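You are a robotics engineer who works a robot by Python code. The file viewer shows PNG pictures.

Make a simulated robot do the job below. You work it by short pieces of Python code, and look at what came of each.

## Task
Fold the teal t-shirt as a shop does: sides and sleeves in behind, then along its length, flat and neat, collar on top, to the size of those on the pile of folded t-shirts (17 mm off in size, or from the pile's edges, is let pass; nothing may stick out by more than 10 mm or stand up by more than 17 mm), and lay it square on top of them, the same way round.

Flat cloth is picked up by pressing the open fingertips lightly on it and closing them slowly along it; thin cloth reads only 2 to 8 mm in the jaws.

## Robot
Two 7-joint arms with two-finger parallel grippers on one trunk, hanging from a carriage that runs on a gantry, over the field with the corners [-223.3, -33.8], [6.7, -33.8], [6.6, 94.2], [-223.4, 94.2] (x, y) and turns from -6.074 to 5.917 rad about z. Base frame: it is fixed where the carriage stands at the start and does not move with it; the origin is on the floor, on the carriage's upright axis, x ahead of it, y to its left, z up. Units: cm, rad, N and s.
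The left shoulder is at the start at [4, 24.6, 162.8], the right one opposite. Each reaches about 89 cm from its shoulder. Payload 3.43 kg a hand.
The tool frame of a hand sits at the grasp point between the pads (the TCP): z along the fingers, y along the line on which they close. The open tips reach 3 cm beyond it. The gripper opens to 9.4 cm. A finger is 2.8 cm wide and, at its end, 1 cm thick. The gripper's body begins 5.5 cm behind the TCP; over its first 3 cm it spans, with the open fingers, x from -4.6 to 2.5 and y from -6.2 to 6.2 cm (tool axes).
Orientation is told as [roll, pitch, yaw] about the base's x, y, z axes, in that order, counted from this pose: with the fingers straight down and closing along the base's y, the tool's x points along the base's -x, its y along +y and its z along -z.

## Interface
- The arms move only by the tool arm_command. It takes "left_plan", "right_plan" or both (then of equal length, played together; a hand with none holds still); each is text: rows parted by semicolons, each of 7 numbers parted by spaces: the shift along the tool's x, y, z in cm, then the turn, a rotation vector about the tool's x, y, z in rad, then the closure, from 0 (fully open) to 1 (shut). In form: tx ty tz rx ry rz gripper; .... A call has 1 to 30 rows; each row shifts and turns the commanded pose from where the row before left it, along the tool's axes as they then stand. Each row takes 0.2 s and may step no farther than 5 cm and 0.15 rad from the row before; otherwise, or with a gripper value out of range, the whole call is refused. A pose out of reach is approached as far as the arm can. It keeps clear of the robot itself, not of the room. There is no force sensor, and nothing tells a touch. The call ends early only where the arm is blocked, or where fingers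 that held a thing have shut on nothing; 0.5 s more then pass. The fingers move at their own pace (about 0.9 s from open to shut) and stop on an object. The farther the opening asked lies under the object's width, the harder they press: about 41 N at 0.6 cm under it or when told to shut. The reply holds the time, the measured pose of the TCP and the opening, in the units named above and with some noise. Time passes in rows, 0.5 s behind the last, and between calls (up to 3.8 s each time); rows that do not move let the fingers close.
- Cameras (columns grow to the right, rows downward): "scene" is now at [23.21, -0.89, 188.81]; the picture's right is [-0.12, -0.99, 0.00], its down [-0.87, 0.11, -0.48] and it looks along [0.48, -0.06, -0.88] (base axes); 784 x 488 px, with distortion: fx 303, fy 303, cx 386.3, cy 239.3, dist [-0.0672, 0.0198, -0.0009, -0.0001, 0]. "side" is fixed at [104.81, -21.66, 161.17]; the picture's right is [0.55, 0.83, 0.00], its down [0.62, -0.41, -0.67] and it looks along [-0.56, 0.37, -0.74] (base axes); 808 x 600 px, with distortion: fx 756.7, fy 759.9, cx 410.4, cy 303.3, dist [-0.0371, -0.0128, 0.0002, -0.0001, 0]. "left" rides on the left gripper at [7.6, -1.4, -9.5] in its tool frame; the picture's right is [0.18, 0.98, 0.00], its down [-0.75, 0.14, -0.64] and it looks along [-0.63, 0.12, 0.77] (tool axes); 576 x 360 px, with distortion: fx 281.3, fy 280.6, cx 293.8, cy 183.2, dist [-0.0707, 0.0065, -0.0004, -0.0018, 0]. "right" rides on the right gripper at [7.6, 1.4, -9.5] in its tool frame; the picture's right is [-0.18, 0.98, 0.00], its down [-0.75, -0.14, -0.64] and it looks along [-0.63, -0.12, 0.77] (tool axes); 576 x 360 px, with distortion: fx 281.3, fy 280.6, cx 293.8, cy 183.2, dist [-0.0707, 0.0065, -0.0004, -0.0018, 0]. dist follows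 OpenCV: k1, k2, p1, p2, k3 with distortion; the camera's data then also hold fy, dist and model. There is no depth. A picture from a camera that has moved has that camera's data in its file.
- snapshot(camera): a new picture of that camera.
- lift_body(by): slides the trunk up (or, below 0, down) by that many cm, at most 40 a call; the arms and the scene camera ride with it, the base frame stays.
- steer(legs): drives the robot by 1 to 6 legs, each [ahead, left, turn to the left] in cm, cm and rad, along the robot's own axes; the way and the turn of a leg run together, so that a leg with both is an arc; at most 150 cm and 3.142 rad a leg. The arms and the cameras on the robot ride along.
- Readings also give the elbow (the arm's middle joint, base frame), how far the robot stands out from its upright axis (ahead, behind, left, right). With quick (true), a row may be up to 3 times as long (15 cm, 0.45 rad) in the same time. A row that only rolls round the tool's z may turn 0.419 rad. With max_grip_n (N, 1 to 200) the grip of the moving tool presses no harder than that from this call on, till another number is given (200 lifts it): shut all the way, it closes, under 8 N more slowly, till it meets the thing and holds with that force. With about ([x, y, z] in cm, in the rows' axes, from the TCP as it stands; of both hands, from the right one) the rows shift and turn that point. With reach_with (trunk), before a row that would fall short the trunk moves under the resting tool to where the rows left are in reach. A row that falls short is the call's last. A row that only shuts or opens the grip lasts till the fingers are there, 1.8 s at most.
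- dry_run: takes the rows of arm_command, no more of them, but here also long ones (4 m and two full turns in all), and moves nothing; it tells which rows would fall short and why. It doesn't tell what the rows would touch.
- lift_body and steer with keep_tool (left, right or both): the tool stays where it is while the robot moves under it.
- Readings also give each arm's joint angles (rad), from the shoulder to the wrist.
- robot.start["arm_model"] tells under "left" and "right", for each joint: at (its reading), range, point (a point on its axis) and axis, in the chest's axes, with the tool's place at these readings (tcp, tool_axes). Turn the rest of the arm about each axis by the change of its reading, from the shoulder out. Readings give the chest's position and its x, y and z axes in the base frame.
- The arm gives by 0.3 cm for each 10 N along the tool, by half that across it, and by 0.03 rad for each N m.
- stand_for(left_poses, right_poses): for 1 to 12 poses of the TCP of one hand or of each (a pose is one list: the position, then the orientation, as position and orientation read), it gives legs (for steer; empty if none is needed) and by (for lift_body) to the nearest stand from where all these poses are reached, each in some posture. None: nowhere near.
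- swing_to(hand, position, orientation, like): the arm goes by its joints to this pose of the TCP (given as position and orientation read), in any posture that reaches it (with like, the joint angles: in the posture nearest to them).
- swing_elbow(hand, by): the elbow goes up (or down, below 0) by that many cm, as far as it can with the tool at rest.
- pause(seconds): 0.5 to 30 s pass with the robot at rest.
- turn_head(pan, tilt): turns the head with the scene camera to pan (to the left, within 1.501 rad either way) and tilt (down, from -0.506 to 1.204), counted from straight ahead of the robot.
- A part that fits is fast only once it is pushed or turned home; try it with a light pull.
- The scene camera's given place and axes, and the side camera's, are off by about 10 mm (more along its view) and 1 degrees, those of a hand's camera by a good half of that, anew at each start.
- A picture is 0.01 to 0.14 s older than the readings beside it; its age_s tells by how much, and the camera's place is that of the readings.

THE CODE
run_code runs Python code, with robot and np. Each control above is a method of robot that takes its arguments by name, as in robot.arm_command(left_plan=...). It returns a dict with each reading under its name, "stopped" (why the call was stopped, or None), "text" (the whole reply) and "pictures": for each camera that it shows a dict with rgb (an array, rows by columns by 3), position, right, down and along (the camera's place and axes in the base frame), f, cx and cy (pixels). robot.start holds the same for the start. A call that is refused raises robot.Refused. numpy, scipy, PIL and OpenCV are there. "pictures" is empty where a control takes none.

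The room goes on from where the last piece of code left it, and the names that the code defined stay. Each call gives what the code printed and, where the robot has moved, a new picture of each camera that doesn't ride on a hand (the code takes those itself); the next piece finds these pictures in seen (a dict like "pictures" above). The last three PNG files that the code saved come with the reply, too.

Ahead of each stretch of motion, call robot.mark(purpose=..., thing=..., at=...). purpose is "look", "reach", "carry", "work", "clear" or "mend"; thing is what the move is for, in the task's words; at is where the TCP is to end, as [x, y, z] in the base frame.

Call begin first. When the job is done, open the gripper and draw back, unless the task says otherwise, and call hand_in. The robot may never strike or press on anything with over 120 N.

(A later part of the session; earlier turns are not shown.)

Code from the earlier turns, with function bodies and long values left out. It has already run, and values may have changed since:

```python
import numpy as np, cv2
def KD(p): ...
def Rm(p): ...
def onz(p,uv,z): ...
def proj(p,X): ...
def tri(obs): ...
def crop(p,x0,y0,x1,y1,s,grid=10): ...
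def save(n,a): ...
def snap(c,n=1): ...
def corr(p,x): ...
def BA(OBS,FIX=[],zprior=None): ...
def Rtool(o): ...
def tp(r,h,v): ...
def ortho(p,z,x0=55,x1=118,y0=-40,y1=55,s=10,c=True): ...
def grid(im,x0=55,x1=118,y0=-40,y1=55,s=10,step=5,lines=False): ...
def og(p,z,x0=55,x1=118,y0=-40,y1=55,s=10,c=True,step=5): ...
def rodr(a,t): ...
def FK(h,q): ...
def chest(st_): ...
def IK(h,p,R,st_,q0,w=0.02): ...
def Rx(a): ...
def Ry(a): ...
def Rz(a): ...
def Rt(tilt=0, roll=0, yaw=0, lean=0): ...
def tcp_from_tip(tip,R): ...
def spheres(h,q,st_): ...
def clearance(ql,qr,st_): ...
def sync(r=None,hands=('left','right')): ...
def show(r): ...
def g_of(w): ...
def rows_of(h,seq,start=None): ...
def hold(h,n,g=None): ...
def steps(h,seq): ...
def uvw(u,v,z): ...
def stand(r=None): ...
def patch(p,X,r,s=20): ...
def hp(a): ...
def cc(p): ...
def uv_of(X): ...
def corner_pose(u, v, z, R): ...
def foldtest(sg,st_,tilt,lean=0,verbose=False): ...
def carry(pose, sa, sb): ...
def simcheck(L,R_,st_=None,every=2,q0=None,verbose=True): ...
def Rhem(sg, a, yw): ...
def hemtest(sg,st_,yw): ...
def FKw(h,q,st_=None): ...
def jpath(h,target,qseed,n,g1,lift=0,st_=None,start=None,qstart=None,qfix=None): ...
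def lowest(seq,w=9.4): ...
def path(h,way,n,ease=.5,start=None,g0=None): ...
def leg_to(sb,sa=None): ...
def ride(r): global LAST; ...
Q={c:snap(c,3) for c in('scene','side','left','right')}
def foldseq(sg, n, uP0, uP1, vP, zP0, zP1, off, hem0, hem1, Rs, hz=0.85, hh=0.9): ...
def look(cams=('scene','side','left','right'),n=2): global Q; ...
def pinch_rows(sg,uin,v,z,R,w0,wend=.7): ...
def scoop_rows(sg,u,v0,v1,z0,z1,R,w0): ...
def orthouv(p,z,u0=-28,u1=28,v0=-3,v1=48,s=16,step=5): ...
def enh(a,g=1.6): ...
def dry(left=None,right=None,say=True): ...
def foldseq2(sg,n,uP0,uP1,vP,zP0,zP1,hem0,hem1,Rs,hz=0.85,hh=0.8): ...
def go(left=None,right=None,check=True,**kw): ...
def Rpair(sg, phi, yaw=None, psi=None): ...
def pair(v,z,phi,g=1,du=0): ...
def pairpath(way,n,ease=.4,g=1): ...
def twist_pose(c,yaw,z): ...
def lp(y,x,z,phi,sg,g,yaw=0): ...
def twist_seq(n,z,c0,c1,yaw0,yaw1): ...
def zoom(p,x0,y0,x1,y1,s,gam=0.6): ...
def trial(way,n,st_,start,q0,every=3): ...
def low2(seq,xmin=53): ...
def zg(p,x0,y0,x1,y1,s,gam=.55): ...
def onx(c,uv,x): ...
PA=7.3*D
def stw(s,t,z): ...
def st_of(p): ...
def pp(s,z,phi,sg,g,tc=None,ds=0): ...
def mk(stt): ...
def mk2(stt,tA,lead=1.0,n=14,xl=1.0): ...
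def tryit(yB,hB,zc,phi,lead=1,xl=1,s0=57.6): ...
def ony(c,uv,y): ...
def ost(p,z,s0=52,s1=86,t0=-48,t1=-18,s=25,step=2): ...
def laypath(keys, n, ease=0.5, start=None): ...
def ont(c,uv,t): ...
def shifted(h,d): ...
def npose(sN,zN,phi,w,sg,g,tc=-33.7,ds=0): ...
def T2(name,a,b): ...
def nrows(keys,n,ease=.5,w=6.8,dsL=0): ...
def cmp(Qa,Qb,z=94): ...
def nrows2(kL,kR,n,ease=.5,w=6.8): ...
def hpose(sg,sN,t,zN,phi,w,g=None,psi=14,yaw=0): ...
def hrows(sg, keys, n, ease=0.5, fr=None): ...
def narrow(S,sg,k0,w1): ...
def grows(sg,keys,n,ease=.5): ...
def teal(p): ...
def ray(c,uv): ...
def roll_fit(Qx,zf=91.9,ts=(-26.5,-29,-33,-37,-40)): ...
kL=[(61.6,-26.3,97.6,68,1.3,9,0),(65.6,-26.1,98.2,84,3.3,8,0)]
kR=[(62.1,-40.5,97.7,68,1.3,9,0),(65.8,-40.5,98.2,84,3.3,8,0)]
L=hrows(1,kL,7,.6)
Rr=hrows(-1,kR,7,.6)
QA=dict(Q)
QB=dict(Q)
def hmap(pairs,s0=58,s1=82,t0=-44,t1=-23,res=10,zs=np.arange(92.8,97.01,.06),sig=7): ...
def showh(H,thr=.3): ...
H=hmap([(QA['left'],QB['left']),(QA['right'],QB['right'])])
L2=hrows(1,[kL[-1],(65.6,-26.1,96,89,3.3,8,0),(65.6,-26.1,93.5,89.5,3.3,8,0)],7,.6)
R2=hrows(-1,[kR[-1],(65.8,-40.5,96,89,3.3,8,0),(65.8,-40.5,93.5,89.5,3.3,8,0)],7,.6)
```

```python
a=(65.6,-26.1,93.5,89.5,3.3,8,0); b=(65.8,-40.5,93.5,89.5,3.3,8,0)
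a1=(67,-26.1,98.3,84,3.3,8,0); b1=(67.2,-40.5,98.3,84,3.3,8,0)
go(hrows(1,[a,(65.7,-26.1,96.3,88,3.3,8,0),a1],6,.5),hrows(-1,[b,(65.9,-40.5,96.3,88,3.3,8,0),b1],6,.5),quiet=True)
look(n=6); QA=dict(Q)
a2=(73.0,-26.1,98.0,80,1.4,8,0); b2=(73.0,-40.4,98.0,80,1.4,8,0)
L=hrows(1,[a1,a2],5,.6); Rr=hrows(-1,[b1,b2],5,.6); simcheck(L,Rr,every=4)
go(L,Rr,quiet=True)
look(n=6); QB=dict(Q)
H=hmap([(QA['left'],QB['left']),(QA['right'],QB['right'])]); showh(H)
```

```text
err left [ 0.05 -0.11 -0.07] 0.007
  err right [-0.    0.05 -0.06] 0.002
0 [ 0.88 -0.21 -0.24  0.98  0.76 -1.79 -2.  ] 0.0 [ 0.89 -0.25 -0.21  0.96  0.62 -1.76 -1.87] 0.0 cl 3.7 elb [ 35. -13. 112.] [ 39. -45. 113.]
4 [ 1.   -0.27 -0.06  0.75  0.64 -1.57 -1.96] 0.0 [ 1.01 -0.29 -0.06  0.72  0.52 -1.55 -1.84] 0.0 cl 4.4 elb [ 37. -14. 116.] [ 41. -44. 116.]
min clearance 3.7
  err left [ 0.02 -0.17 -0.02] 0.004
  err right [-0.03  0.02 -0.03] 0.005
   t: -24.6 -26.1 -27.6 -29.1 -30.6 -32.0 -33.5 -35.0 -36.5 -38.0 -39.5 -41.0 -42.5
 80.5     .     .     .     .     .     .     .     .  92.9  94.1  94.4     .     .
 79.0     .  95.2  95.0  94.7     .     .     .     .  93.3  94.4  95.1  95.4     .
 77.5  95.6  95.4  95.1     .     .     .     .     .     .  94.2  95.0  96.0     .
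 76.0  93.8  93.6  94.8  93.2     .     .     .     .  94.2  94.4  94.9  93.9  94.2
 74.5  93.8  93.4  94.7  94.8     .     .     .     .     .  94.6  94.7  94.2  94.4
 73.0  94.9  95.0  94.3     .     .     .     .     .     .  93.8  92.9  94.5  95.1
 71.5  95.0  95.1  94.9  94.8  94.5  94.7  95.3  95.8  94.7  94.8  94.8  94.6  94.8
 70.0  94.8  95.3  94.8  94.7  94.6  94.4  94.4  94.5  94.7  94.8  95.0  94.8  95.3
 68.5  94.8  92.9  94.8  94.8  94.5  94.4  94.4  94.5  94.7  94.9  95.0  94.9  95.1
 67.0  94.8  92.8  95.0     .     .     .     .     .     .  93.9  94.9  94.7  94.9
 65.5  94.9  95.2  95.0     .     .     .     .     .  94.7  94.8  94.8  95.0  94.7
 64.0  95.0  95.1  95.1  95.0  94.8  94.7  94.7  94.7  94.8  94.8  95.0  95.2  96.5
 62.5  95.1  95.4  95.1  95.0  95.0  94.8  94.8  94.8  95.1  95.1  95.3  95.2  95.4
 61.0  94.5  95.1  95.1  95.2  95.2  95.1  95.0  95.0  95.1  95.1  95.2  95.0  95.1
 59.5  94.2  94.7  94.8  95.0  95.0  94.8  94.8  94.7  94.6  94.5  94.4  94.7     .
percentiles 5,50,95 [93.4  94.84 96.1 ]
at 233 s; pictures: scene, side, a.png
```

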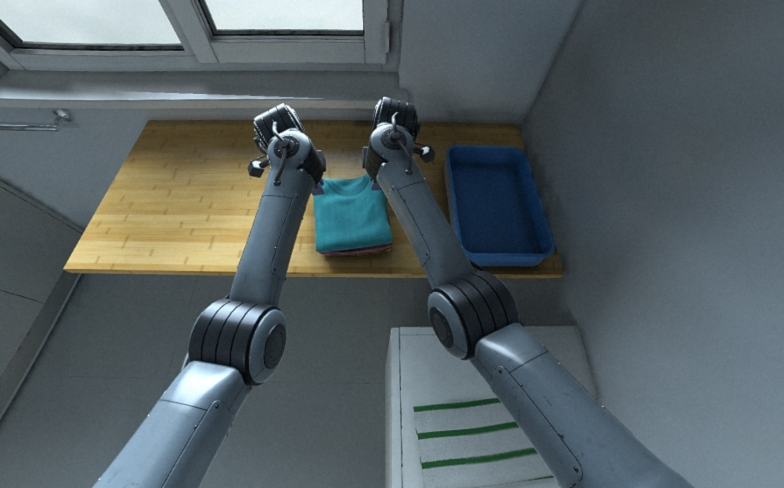

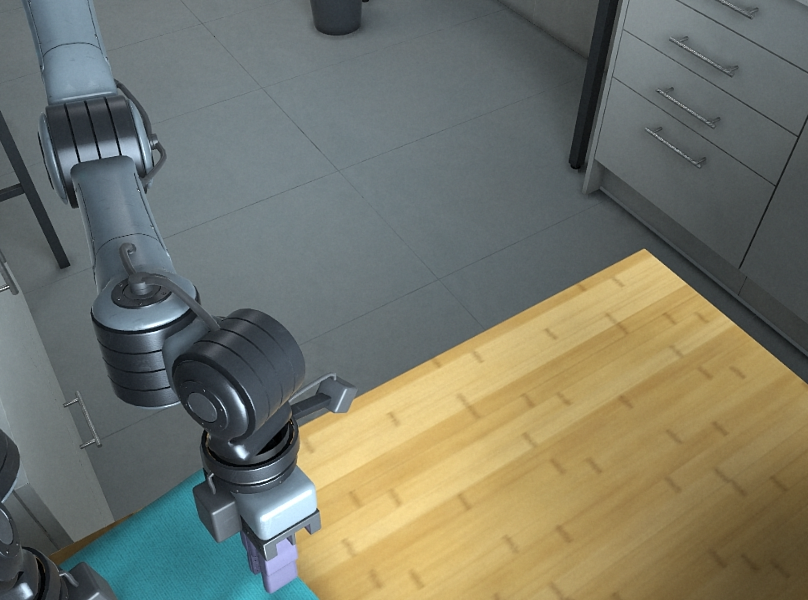

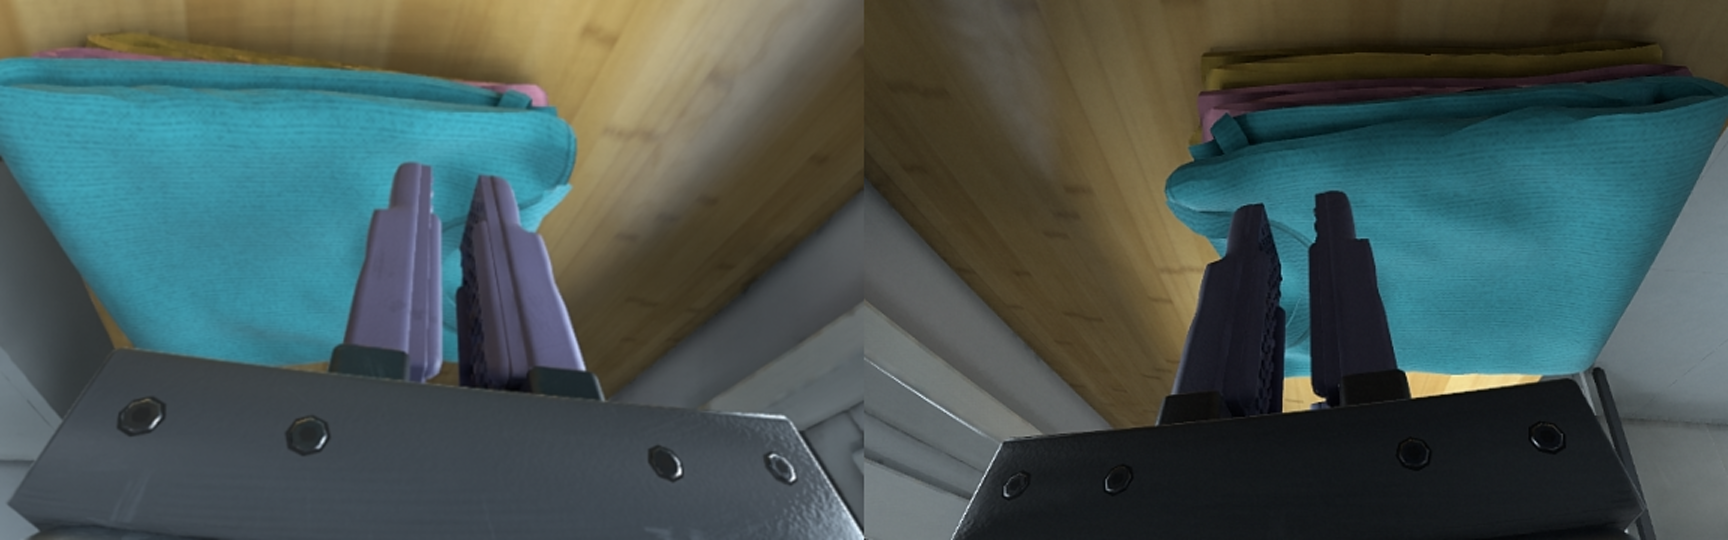

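```python
kL=[a2,(76.4,-26.2,97.6,75,1.3,8,0),(77.6,-26.3,96.2,73,1.3,8,0),(77.7,-26.3,93.85,73,1.3,8,0)]
kR=[b2,(76.4,-40.4,97.6,75,1.3,8,0),(77.6,-40.4,96.2,73,1.3,8,0),(77.7,-40.4,93.85,73,1.3,8,0)]
L=hrows(1,kL,10,.5); Rr=hrows(-1,kR,10,.5); simcheck(L,Rr,every=9)
robot.mark(purpose='work',thing='shoulders of the teal t-shirt (press flat)',at=[float(v) for v in L[-1][0]])
go(L,Rr)
look(n=2)
```

```text
0 [ 1.02 -0.27 -0.04  0.73  0.61 -1.53 -1.95] 0.0 [ 1.03 -0.29 -0.04  0.7   0.5  -1.52 -1.83] 0.0 cl 4.7 elb [ 38. -14. 117.] [ 41. -44. 117.]
9 [ 1.11 -0.27  0.12  0.44  0.4  -1.21 -1.83] 0.0 [ 1.15 -0.28  0.09  0.35  0.29 -1.18 -1.7 ] 0.0 cl 7.2 elb [ 39. -14. 119.] [ 43. -45. 120.]
min clearance 4.7
t 235.7 stopped None base [6.25, -33.6, 0.116] chest [6.37, -33.42, 131.12]
  left [80.25, -15.92, 97.14] [0.302, -0.138, -1.485] w 1.27 q [1.119, -0.279, 0.141, 0.426, 0.429, -1.196, -1.861] elb [38.9, -13.7, 119.6]
  right [82.07, -30.61, 97.09] [-0.3, -0.133, 1.74] w 1.25 q [1.147, -0.279, 0.089, 0.358, 0.293, -1.18, -1.7] elb [43.0, -44.7, 120.5]
  err left [ 0.14 -0.09  0.26] 0.005
  err right [0.06 0.04 0.21] 0.001
at 236 s; pictures: scene, side, a.png
```

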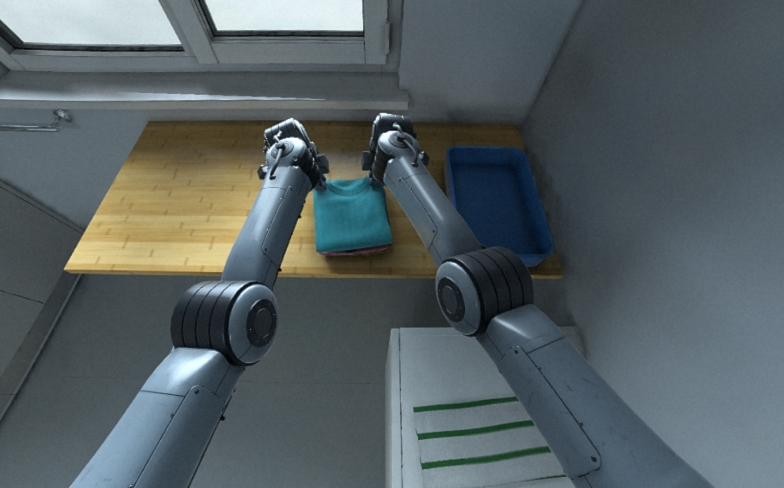

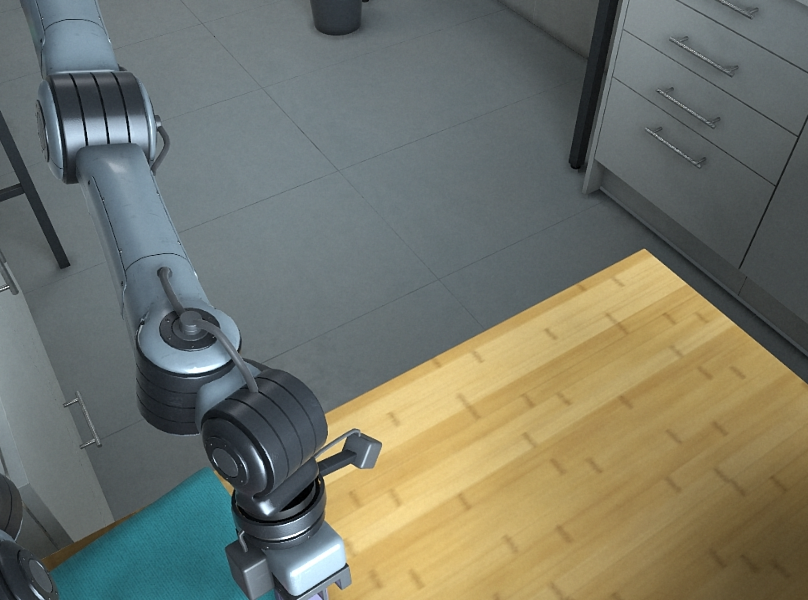

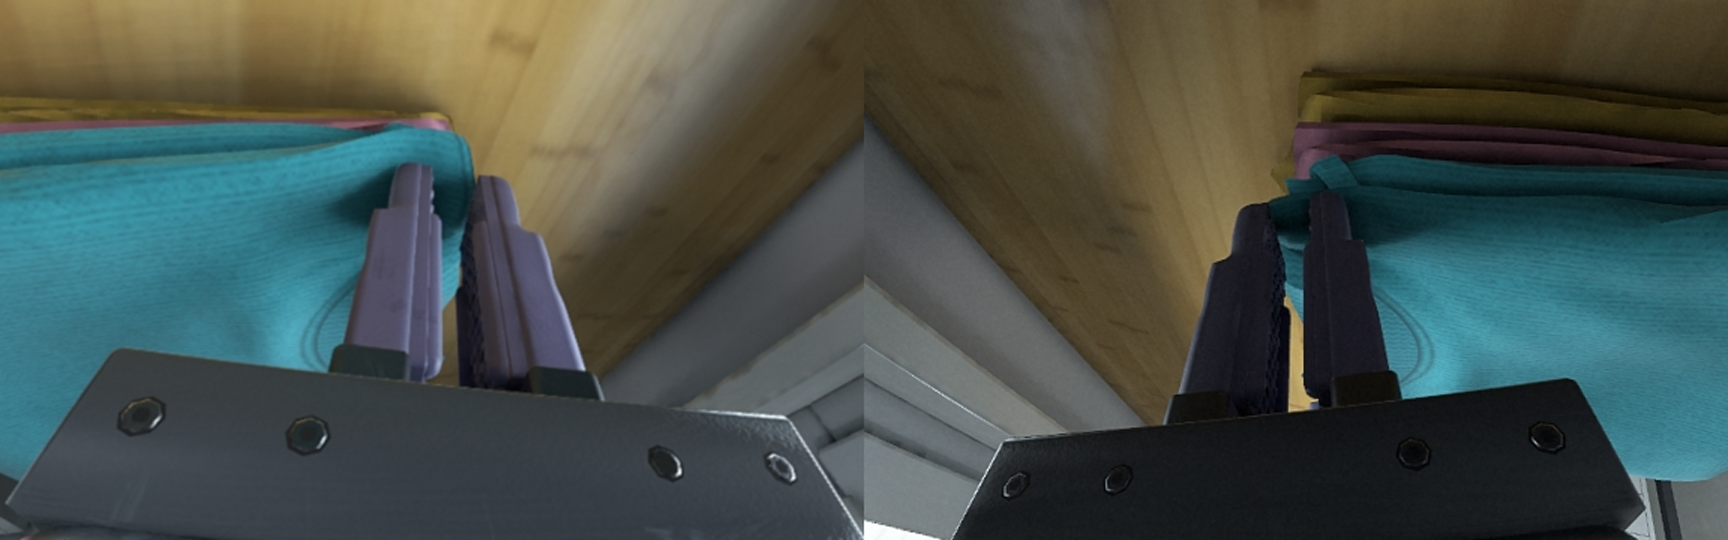

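```python
a3=(76.0,-25.8,100.0,66,2.0,10,0); b3=(76.0,-40.9,100.0,66,2.0,10,0)
a4=(68.5,-25.0,102.0,62,6.0,12,0); b4=(68.5,-41.7,102.0,62,6.0,12,0)
L=hrows(1,[kL[-1],(77.65,-26.3,97.2,71,1.3,8,0),a3],6,.5); Rr=hrows(-1,[kR[-1],(77.65,-40.4,97.2,71,1.3,8,0),b3],6,.5)
L2=hrows(1,[a3,a4],5,.5); R2=hrows(-1,[b3,b4],5,.5); simcheck(L+L2,Rr+R2,every=5)
robot.mark(purpose='clear',thing='teal t-shirt on the pile',at=[float(v) for v in L2[-1][0]])
go(L,Rr,quiet=True); look(n=6); QA=dict(Q)
go(L2,R2,quiet=True); look(n=6); QB=dict(Q)
H=hmap([(QA['left'],QB['left']),(QA['right'],QB['right'])]); showh(H,.4)
save('b.png',np.hstack([zg(QA['left'],190,0,330,230,5,gam=.9),zg(QA['right'],255,10,395,240,5,gam=.7)]))
save('c.png',np.hstack([ost(QB['scene'],94.3,s0=56,s1=84,t0=-46,t1=-21,s=22),ost(QB['left'],94.3,s0=56,s1=84,t0=-46,t1=-21,s=22),ost(QB['right'],94.3,s0=56,s1=84,t0=-46,t1=-21,s=22)]))
```

```text
0 [ 1.11 -0.28  0.13  0.46  0.45 -1.22 -1.88] 0.0 [ 1.13 -0.28  0.08  0.41  0.32 -1.21 -1.72] 0.0 cl 6.7 elb [ 39. -14. 119.] [ 43. -44. 120.]
5 [ 0.91 -0.3   0.01  0.94  0.61 -1.4  -2.04] 0.0 [ 0.9  -0.3  -0.03  0.94  0.45 -1.4  -1.86] 0.0 cl 6.6 elb [ 36. -15. 114.] [ 39. -44. 114.]
10 [ 0.7  -0.23 -0.17  1.38  0.73 -1.59 -2.09] 0.0 [ 0.68 -0.24 -0.17  1.39  0.53 -1.58 -1.89] 0.0 cl 8.6 elb [ 32. -14. 108.] [ 35. -46. 108.]
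min clearance 5.6
  err left [-0.02 -0.13 -0.03] 0.004
  err right [-0.06  0.01 -0.02] 0.004
  err left [ 0.03 -0.05 -0.03] 0.004
  err right [-0.09  0.08 -0.02] 0.004
   t: -24.6 -26.1 -27.6 -29.1 -30.6 -32.0 -33.5 -35.0 -36.5 -38.0 -39.5 -41.0 -42.5
 80.5     .     .     .     .     .     .     .     .  92.8  93.9  94.0     .     .
 79.0     .  94.8  94.7     .     .     .     .     .  93.2  94.4  94.7  94.2     .
 77.5  94.7  94.8  94.7     .     .     .     .     .  94.2  94.7  95.0  94.2     .
 76.0  95.0  94.8  94.8  94.8  94.4  94.4  94.4  94.3  94.5  94.8  94.9  93.9  94.0
 74.5  95.0  94.7  94.9  94.6  94.4  94.4  94.4  94.4  94.6  94.7  94.8  93.5  94.4
 73.0  95.1  95.1  94.7  94.7  94.5  94.4  94.4  94.4  94.5  94.7  94.7  94.7  94.9
 71.5  95.1  95.1  94.8  94.8  94.7  94.6  94.5  94.5  94.7  94.8  94.8  94.7  94.7
 70.0  95.0  95.0  94.8  94.7     .     .     .     .     .  94.9  95.0  94.9  95.1
 68.5  94.7  95.1  94.8  94.6  94.4     .     .  94.6  94.9  94.9  95.0  94.7  94.9
 67.0  94.7  95.1  95.0  94.7  94.5     .  94.4  94.6  94.9  95.0  95.0  94.4  94.5
 65.5  94.8  95.1  95.0  94.8  94.6  94.4  94.4  94.6  94.8  94.9  94.9  94.3  94.5
 64.0     .  95.2  95.0  95.0  94.7  94.5  94.5  94.6  94.8  94.9  95.0  94.6     .
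 62.5     .  95.2  95.3  95.1  94.9  94.8  94.8  94.8  95.0  95.0     .     .     .
 61.0     .  95.0  94.8  95.0  95.1  95.0     .  95.0  94.8  94.8     .     .     .
 59.5  94.2  94.4  94.6  94.8  94.8  94.9     .  94.7  94.5  94.4  94.2  94.1     .
percentiles 5,50,95 [94.12 94.78 95.38]
at 240 s; pictures: scene, side, a.png, b.png, c.png
```

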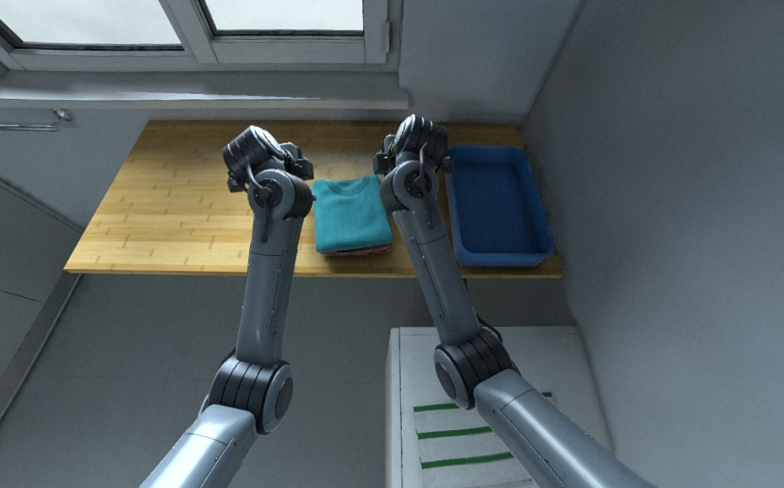

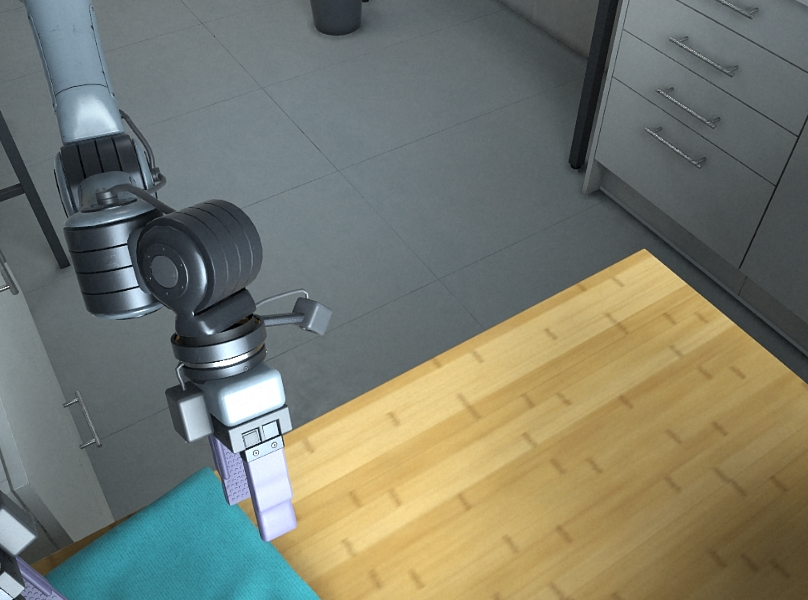

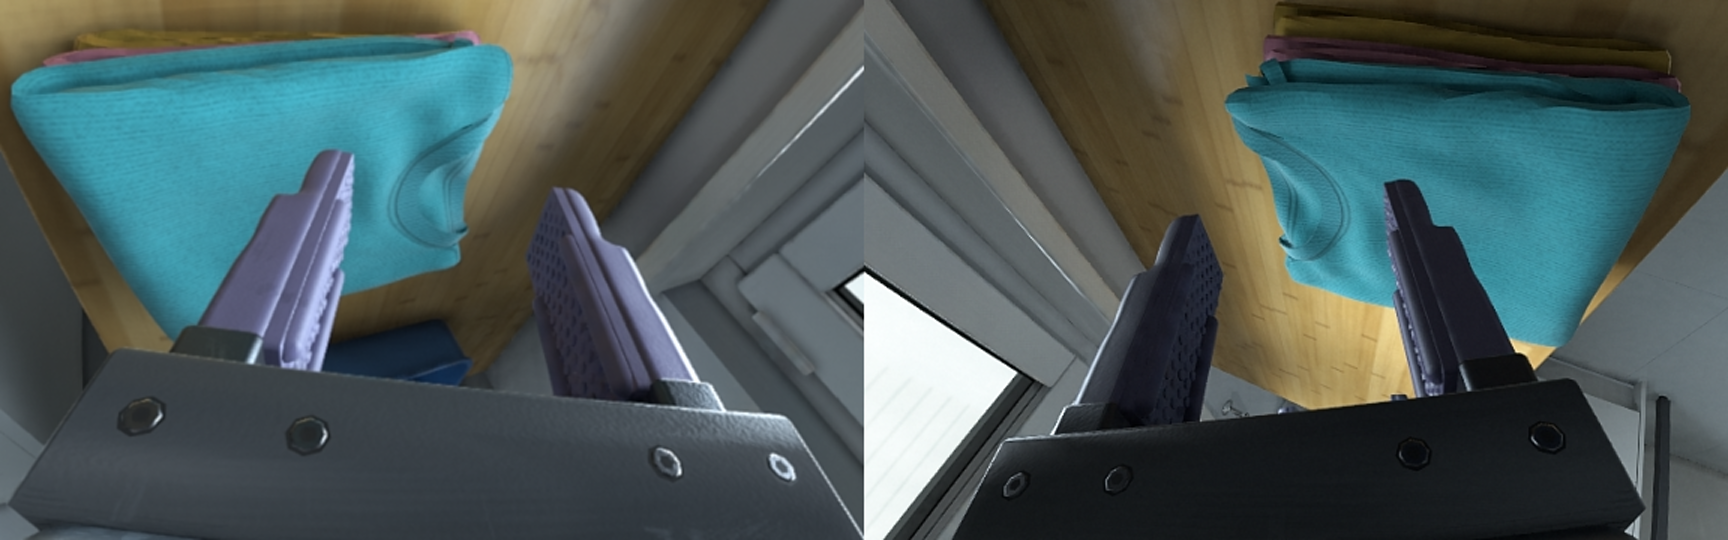

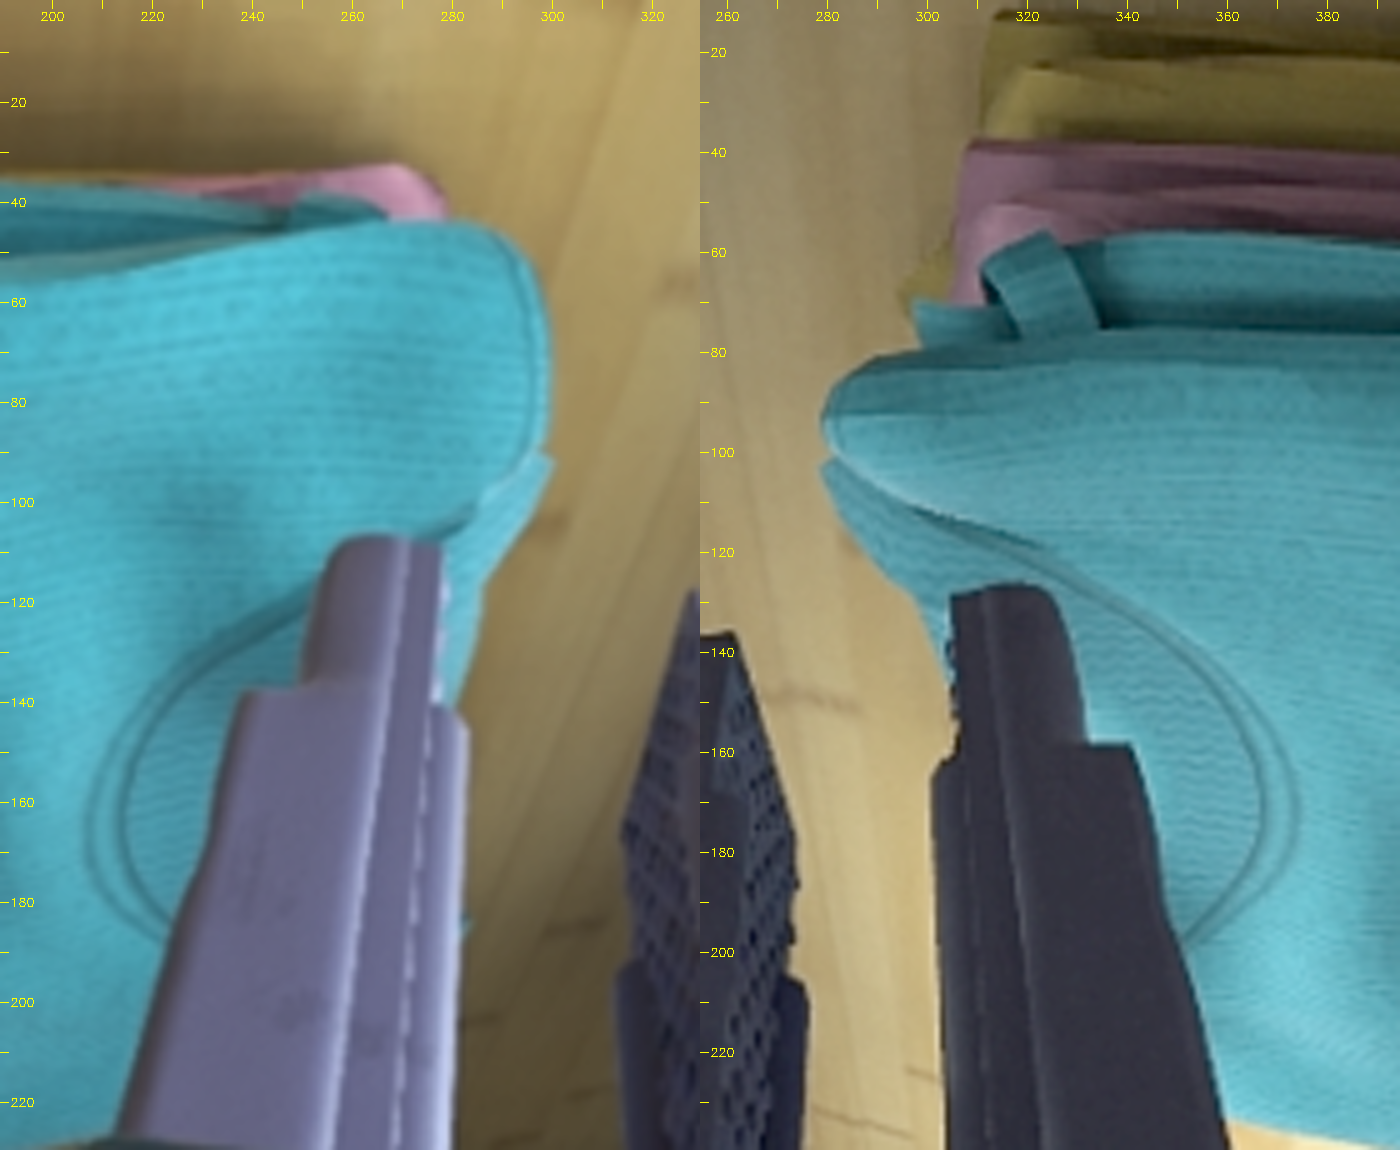

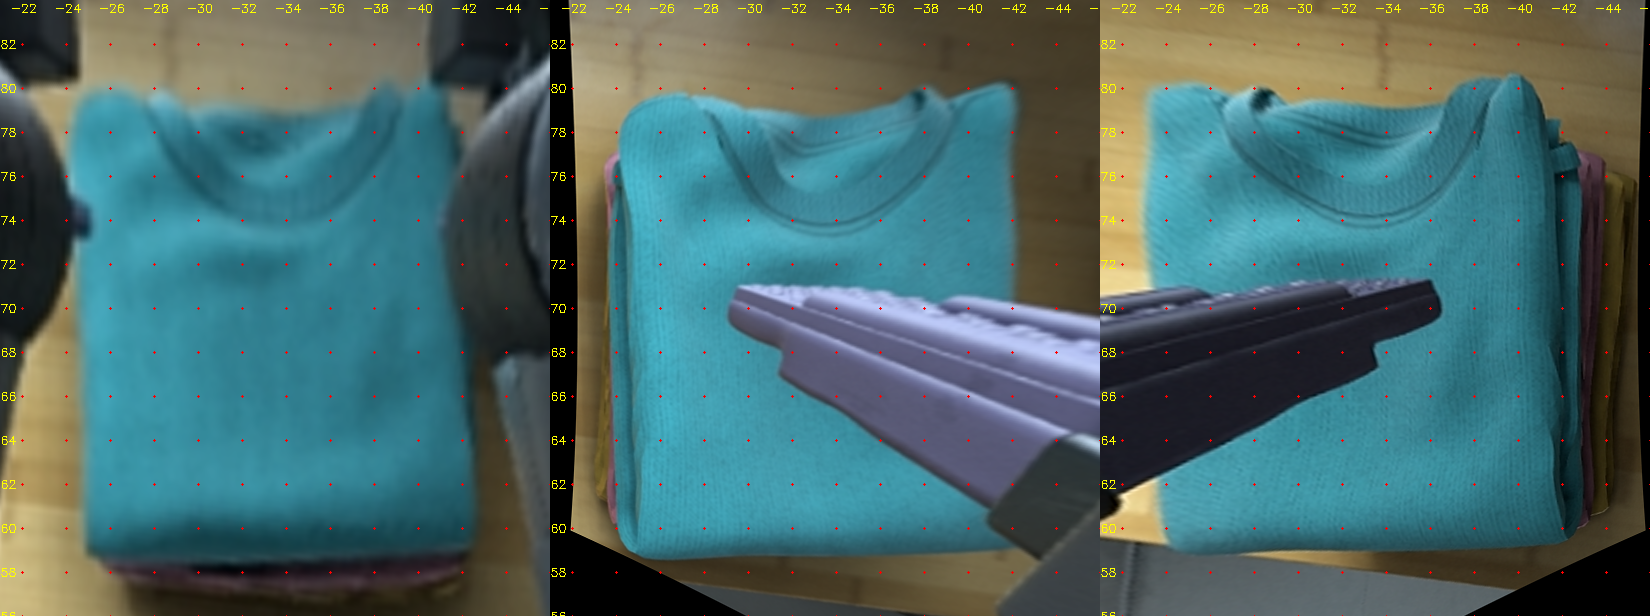

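```python
save('a.png',np.hstack([zg(QA['right'],270,30,370,120,8,gam=.6),zg(QB['right'],230,10,330,100,8,gam=.6)]))
save('b.png',np.hstack([zg(QA['left'],220,15,320,105,8,gam=.8),zg(QB['left'],260,5,360,95,8,gam=.8)]))
save('c.png',zg(QB['scene'],300,165,410,265,10,gam=.7))
```

```text
at 240 s; pictures: a.png, b.png, c.png
```

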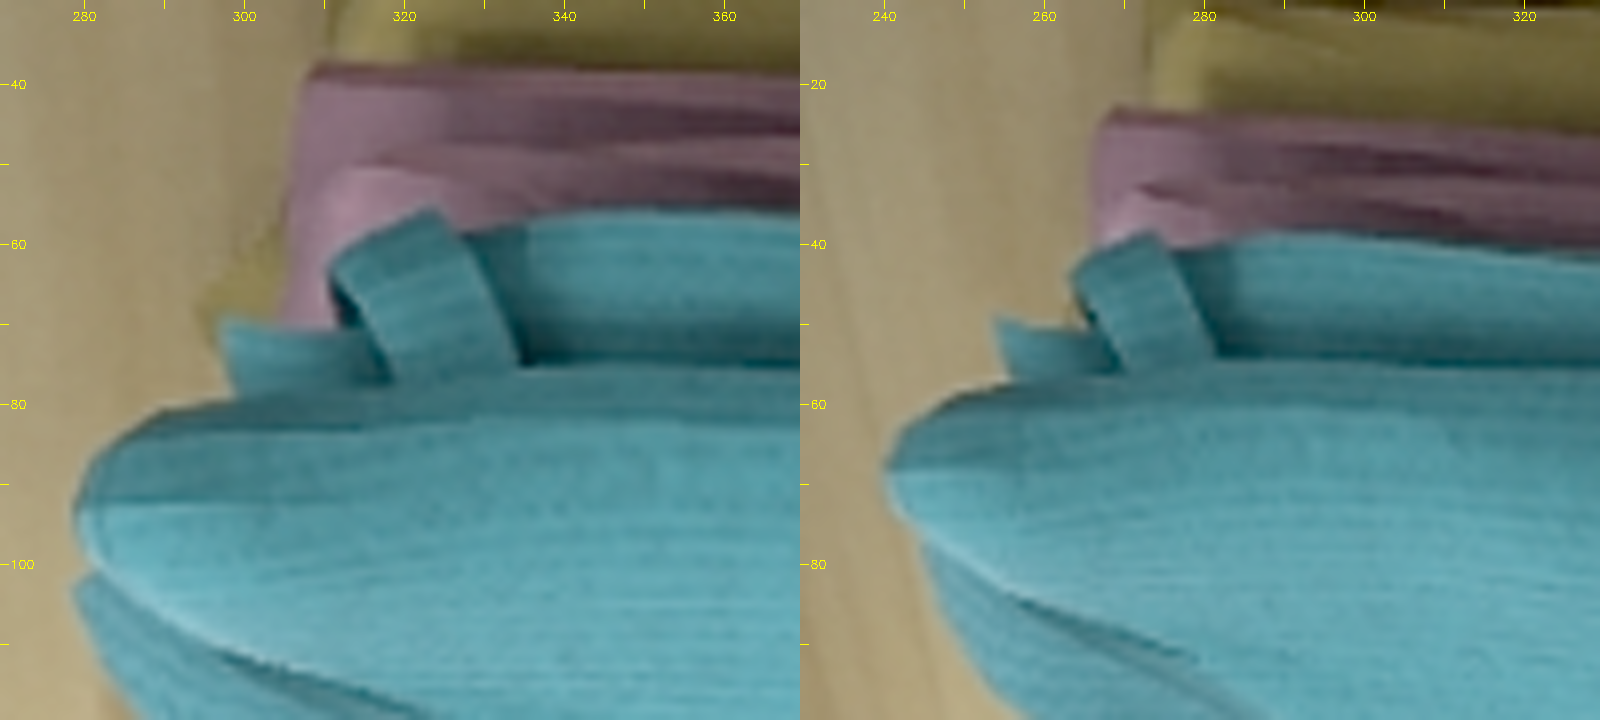

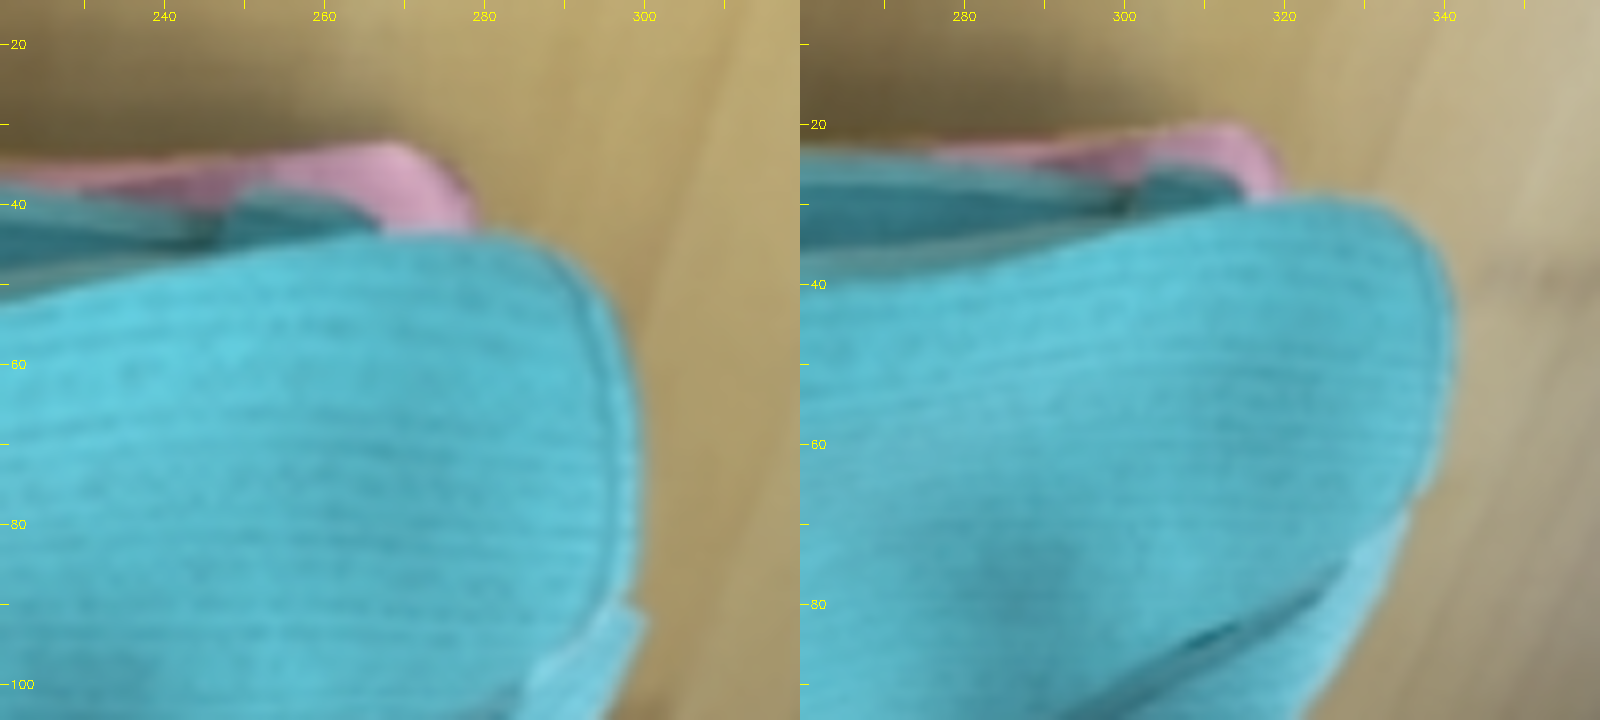

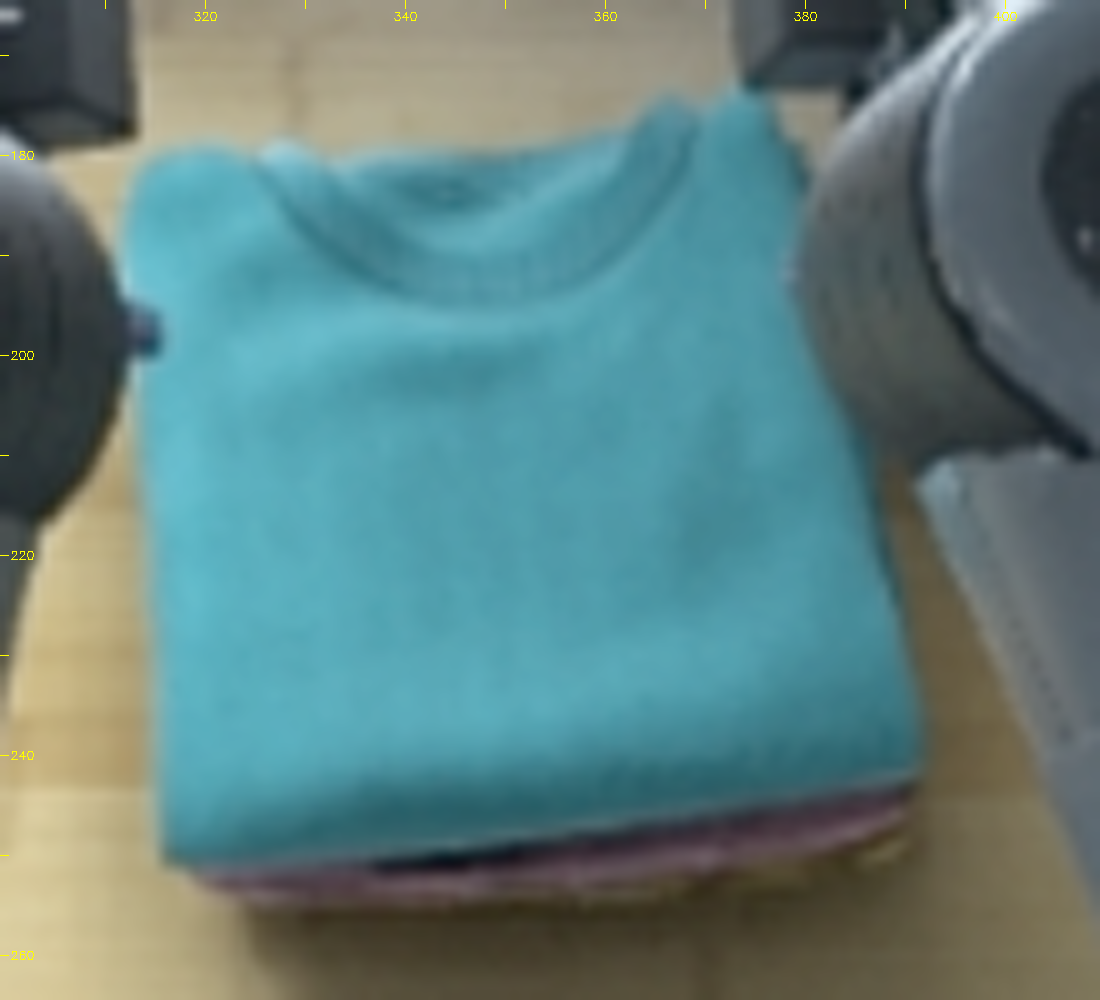

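```python
a,b=cc(QA['right']),cc(QB['right'])
for nm,u,v in [('lip corner',(323.5,55.7),(273.2,38.5)),('lip crease',(310.5,63),(263.5,44)),('hem corner',(296.8,69),(253.8,49)),('top facet',(279.5,92.5),(240.5,68.5)),('top shoulder',(289.5,81),(249,59)),('collar tip',(278.5,103),(244.7,78)),('pink hem corner',(309,37.5),(268.5,23))]:
    p,e=tri([(a,u),(b,v)]); print('%-16s'%nm,st_of(p).round(2),e)
print('top edge',[st_of(onz(a,[(334,75.3)],z)[0]).round(2) for z in(94.0,94.3,94.6)])
print('lower edge',[st_of(onz(a,[(345,55.5)],z)[0]).round(2) for z in(92.7,93.0,93.3)])
for nm,Qx in(('final',QB),): print([(o[0],float(o[1]),float(o[2])) for o in roll_fit(Qx,ts=(-26.5,-29.5,-33,-37,-39.5))])
cl,cr=cc(QB['left']),cc(QB['right'])
T2('L collar tip',(335,70),(279,160)); T2('R collar tip',(311,153),(244.7,78))
```

```text
lip corner       [ 77.02 -42.5   93.57] [array([-0. ,  0.3]), array([ 0. , -0.3])]
lip crease       [ 77.81 -42.18  93.87] [array([-0. ,  0.2]), array([ 0. , -0.1])]
hem corner       [ 78.78 -41.79  93.98] [array([-0. ,  0.3]), array([ 0. , -0.2])]
top facet        [ 79.86 -40.63  95.01] [array([-0.1,  0.5]), array([ 0.1, -0.4])]
top shoulder     [ 79.37 -41.03  94.21] [array([-0. ,  0.3]), array([ 0. , -0.3])]
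collar tip       [ 81.05 -38.7   93.59] [array([-0. ,  0.3]), array([ 0. , -0.2])]
pink hem corner  [ 78.95 -42.42  90.85] [array([0. , 0.1]), array([-0. , -0.1])]
top edge [array([ 76.32, -41.48,  94.  ]), array([ 76.21, -41.66,  94.3 ]), array([ 76.11, -41.84,  94.6 ])]
lower edge [array([ 75.92, -42.11,  92.7 ]), array([ 75.84, -42.27,  93.  ]), array([ 75.75, -42.42,  93.3 ])]
[(-26.5, 58.88, 96.22), (-29.5, 58.86, 95.79), (-33, 58.8, 95.4), (-37, 59.05, 95.86), (-39.5, 59.24, 96.12)]
L collar tip           [ 80.02 -27.93  93.8 ] [array([-0.1, -0. ]), array([-0.1,  0. ])]
R collar tip           [ 80.73 -38.83  93.68] [array([1.5, 0.5]), array([ 2. , -0.6])]
at 240 s; pictures: none, as the robot has not moved
```

```python
QC0=dict(QA)
k=[b4,(73.5,-40.2,99.3,70,1.6,8,0),(75.9,-39.6,96.6,74,1.3,6,0),(76.0,-39.6,94.15,74,1.3,6,0)]
Rr=hrows(-1,k,9,.5)+hrows(-1,[k[-1],(76.0,-40.55,94.15,74,1.3,6,0)],4,.4)
Rr+=hrows(-1,[(76.0,-40.55,94.15,74,1.3,6,0),(76.0,-40.65,97.0,72,1.3,7,0),b3],6,.5)
print(steps('right',Rr)); simcheck(None,Rr,every=4)
robot.mark(purpose='mend',thing='right shoulder of the teal t-shirt',at=[float(v) for v in Rr[12][0]])
go(None,Rr)
look(n=6); QC=dict(Q)
save('a.png',np.hstack([zg(QA['right'],265,25,425,135,5,gam=.6),zg(QC['right'],265,25,425,135,5,gam=.6)]))
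save('b.png',np.hstack([ost(QB['left'],94.3,s0=56,s1=84,t0=-46,t1=-21,s=22),ost(QC['left'],94.3,s0=56,s1=84,t0=-46,t1=-21,s=22),ost(QC['right'],94.3,s0=56,s1=84,t0=-46,t1=-21,s=22)]))
```

```text
(np.float64(2.05), 0.054)
0 [ 0.7  -0.23 -0.17  1.38  0.73 -1.6  -2.08] 0.0 [ 0.73 -0.25 -0.18  1.3   0.61 -1.57 -1.95] 0.0 cl 7.6 elb [ 32. -14. 108.] [ 36. -46. 109.]
4 [ 0.7  -0.23 -0.17  1.38  0.73 -1.6  -2.08] 0.0 [ 1.03 -0.31 -0.05  0.66  0.46 -1.39 -1.78] 0.0 cl 7.2 elb [ 32. -14. 108.] [ 41. -44. 117.]
8 [ 0.7  -0.23 -0.17  1.38  0.73 -1.6  -2.08] 0.0 [ 1.05 -0.31 -0.01  0.53  0.39 -1.28 -1.74] 0.0 cl 8.0 elb [ 32. -14. 108.] [ 41. -44. 118.]
12 [ 0.7  -0.23 -0.17  1.38  0.73 -1.6  -2.08] 0.0 [ 1.04 -0.29 -0.01  0.56  0.4  -1.3  -1.76] 0.0 cl 8.7 elb [ 32. -14. 108.] [ 41. -44. 117.]
16 [ 0.7  -0.23 -0.17  1.38  0.73 -1.6  -2.08] 0.0 [ 0.96 -0.29 -0.04  0.81  0.45 -1.4  -1.83] 0.0 cl 8.3 elb [ 32. -14. 108.] [ 40. -44. 115.]
18 [ 0.7  -0.23 -0.17  1.38  0.73 -1.6  -2.08] 0.0 [ 0.91 -0.3  -0.03  0.93  0.45 -1.4  -1.86] 0.0 cl 8.5 elb [ 32. -14. 108.] [ 39. -44. 114.]
min clearance 6.6
t 244.6 stopped None base [6.25, -33.6, 0.116] chest [6.3, -33.43, 130.97]
  left [72.32, -15.36, 105.96] [0.496, -0.185, -1.539] w 5.98 q [0.702, -0.229, -0.169, 1.381, 0.73, -1.595, -2.079] elb [31.7, -13.8, 107.9]
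  right [80.28, -31.47, 103.1] [-0.419, -0.155, 1.772] w 2.05 q [0.916, -0.305, -0.024, 0.922, 0.506, -1.401, -1.913] elb [39.3, -43.9, 113.8]
  err right [-0.08 -0.01 -0.01] 0.008
at 245 s; pictures: scene, side, a.png, b.png
```

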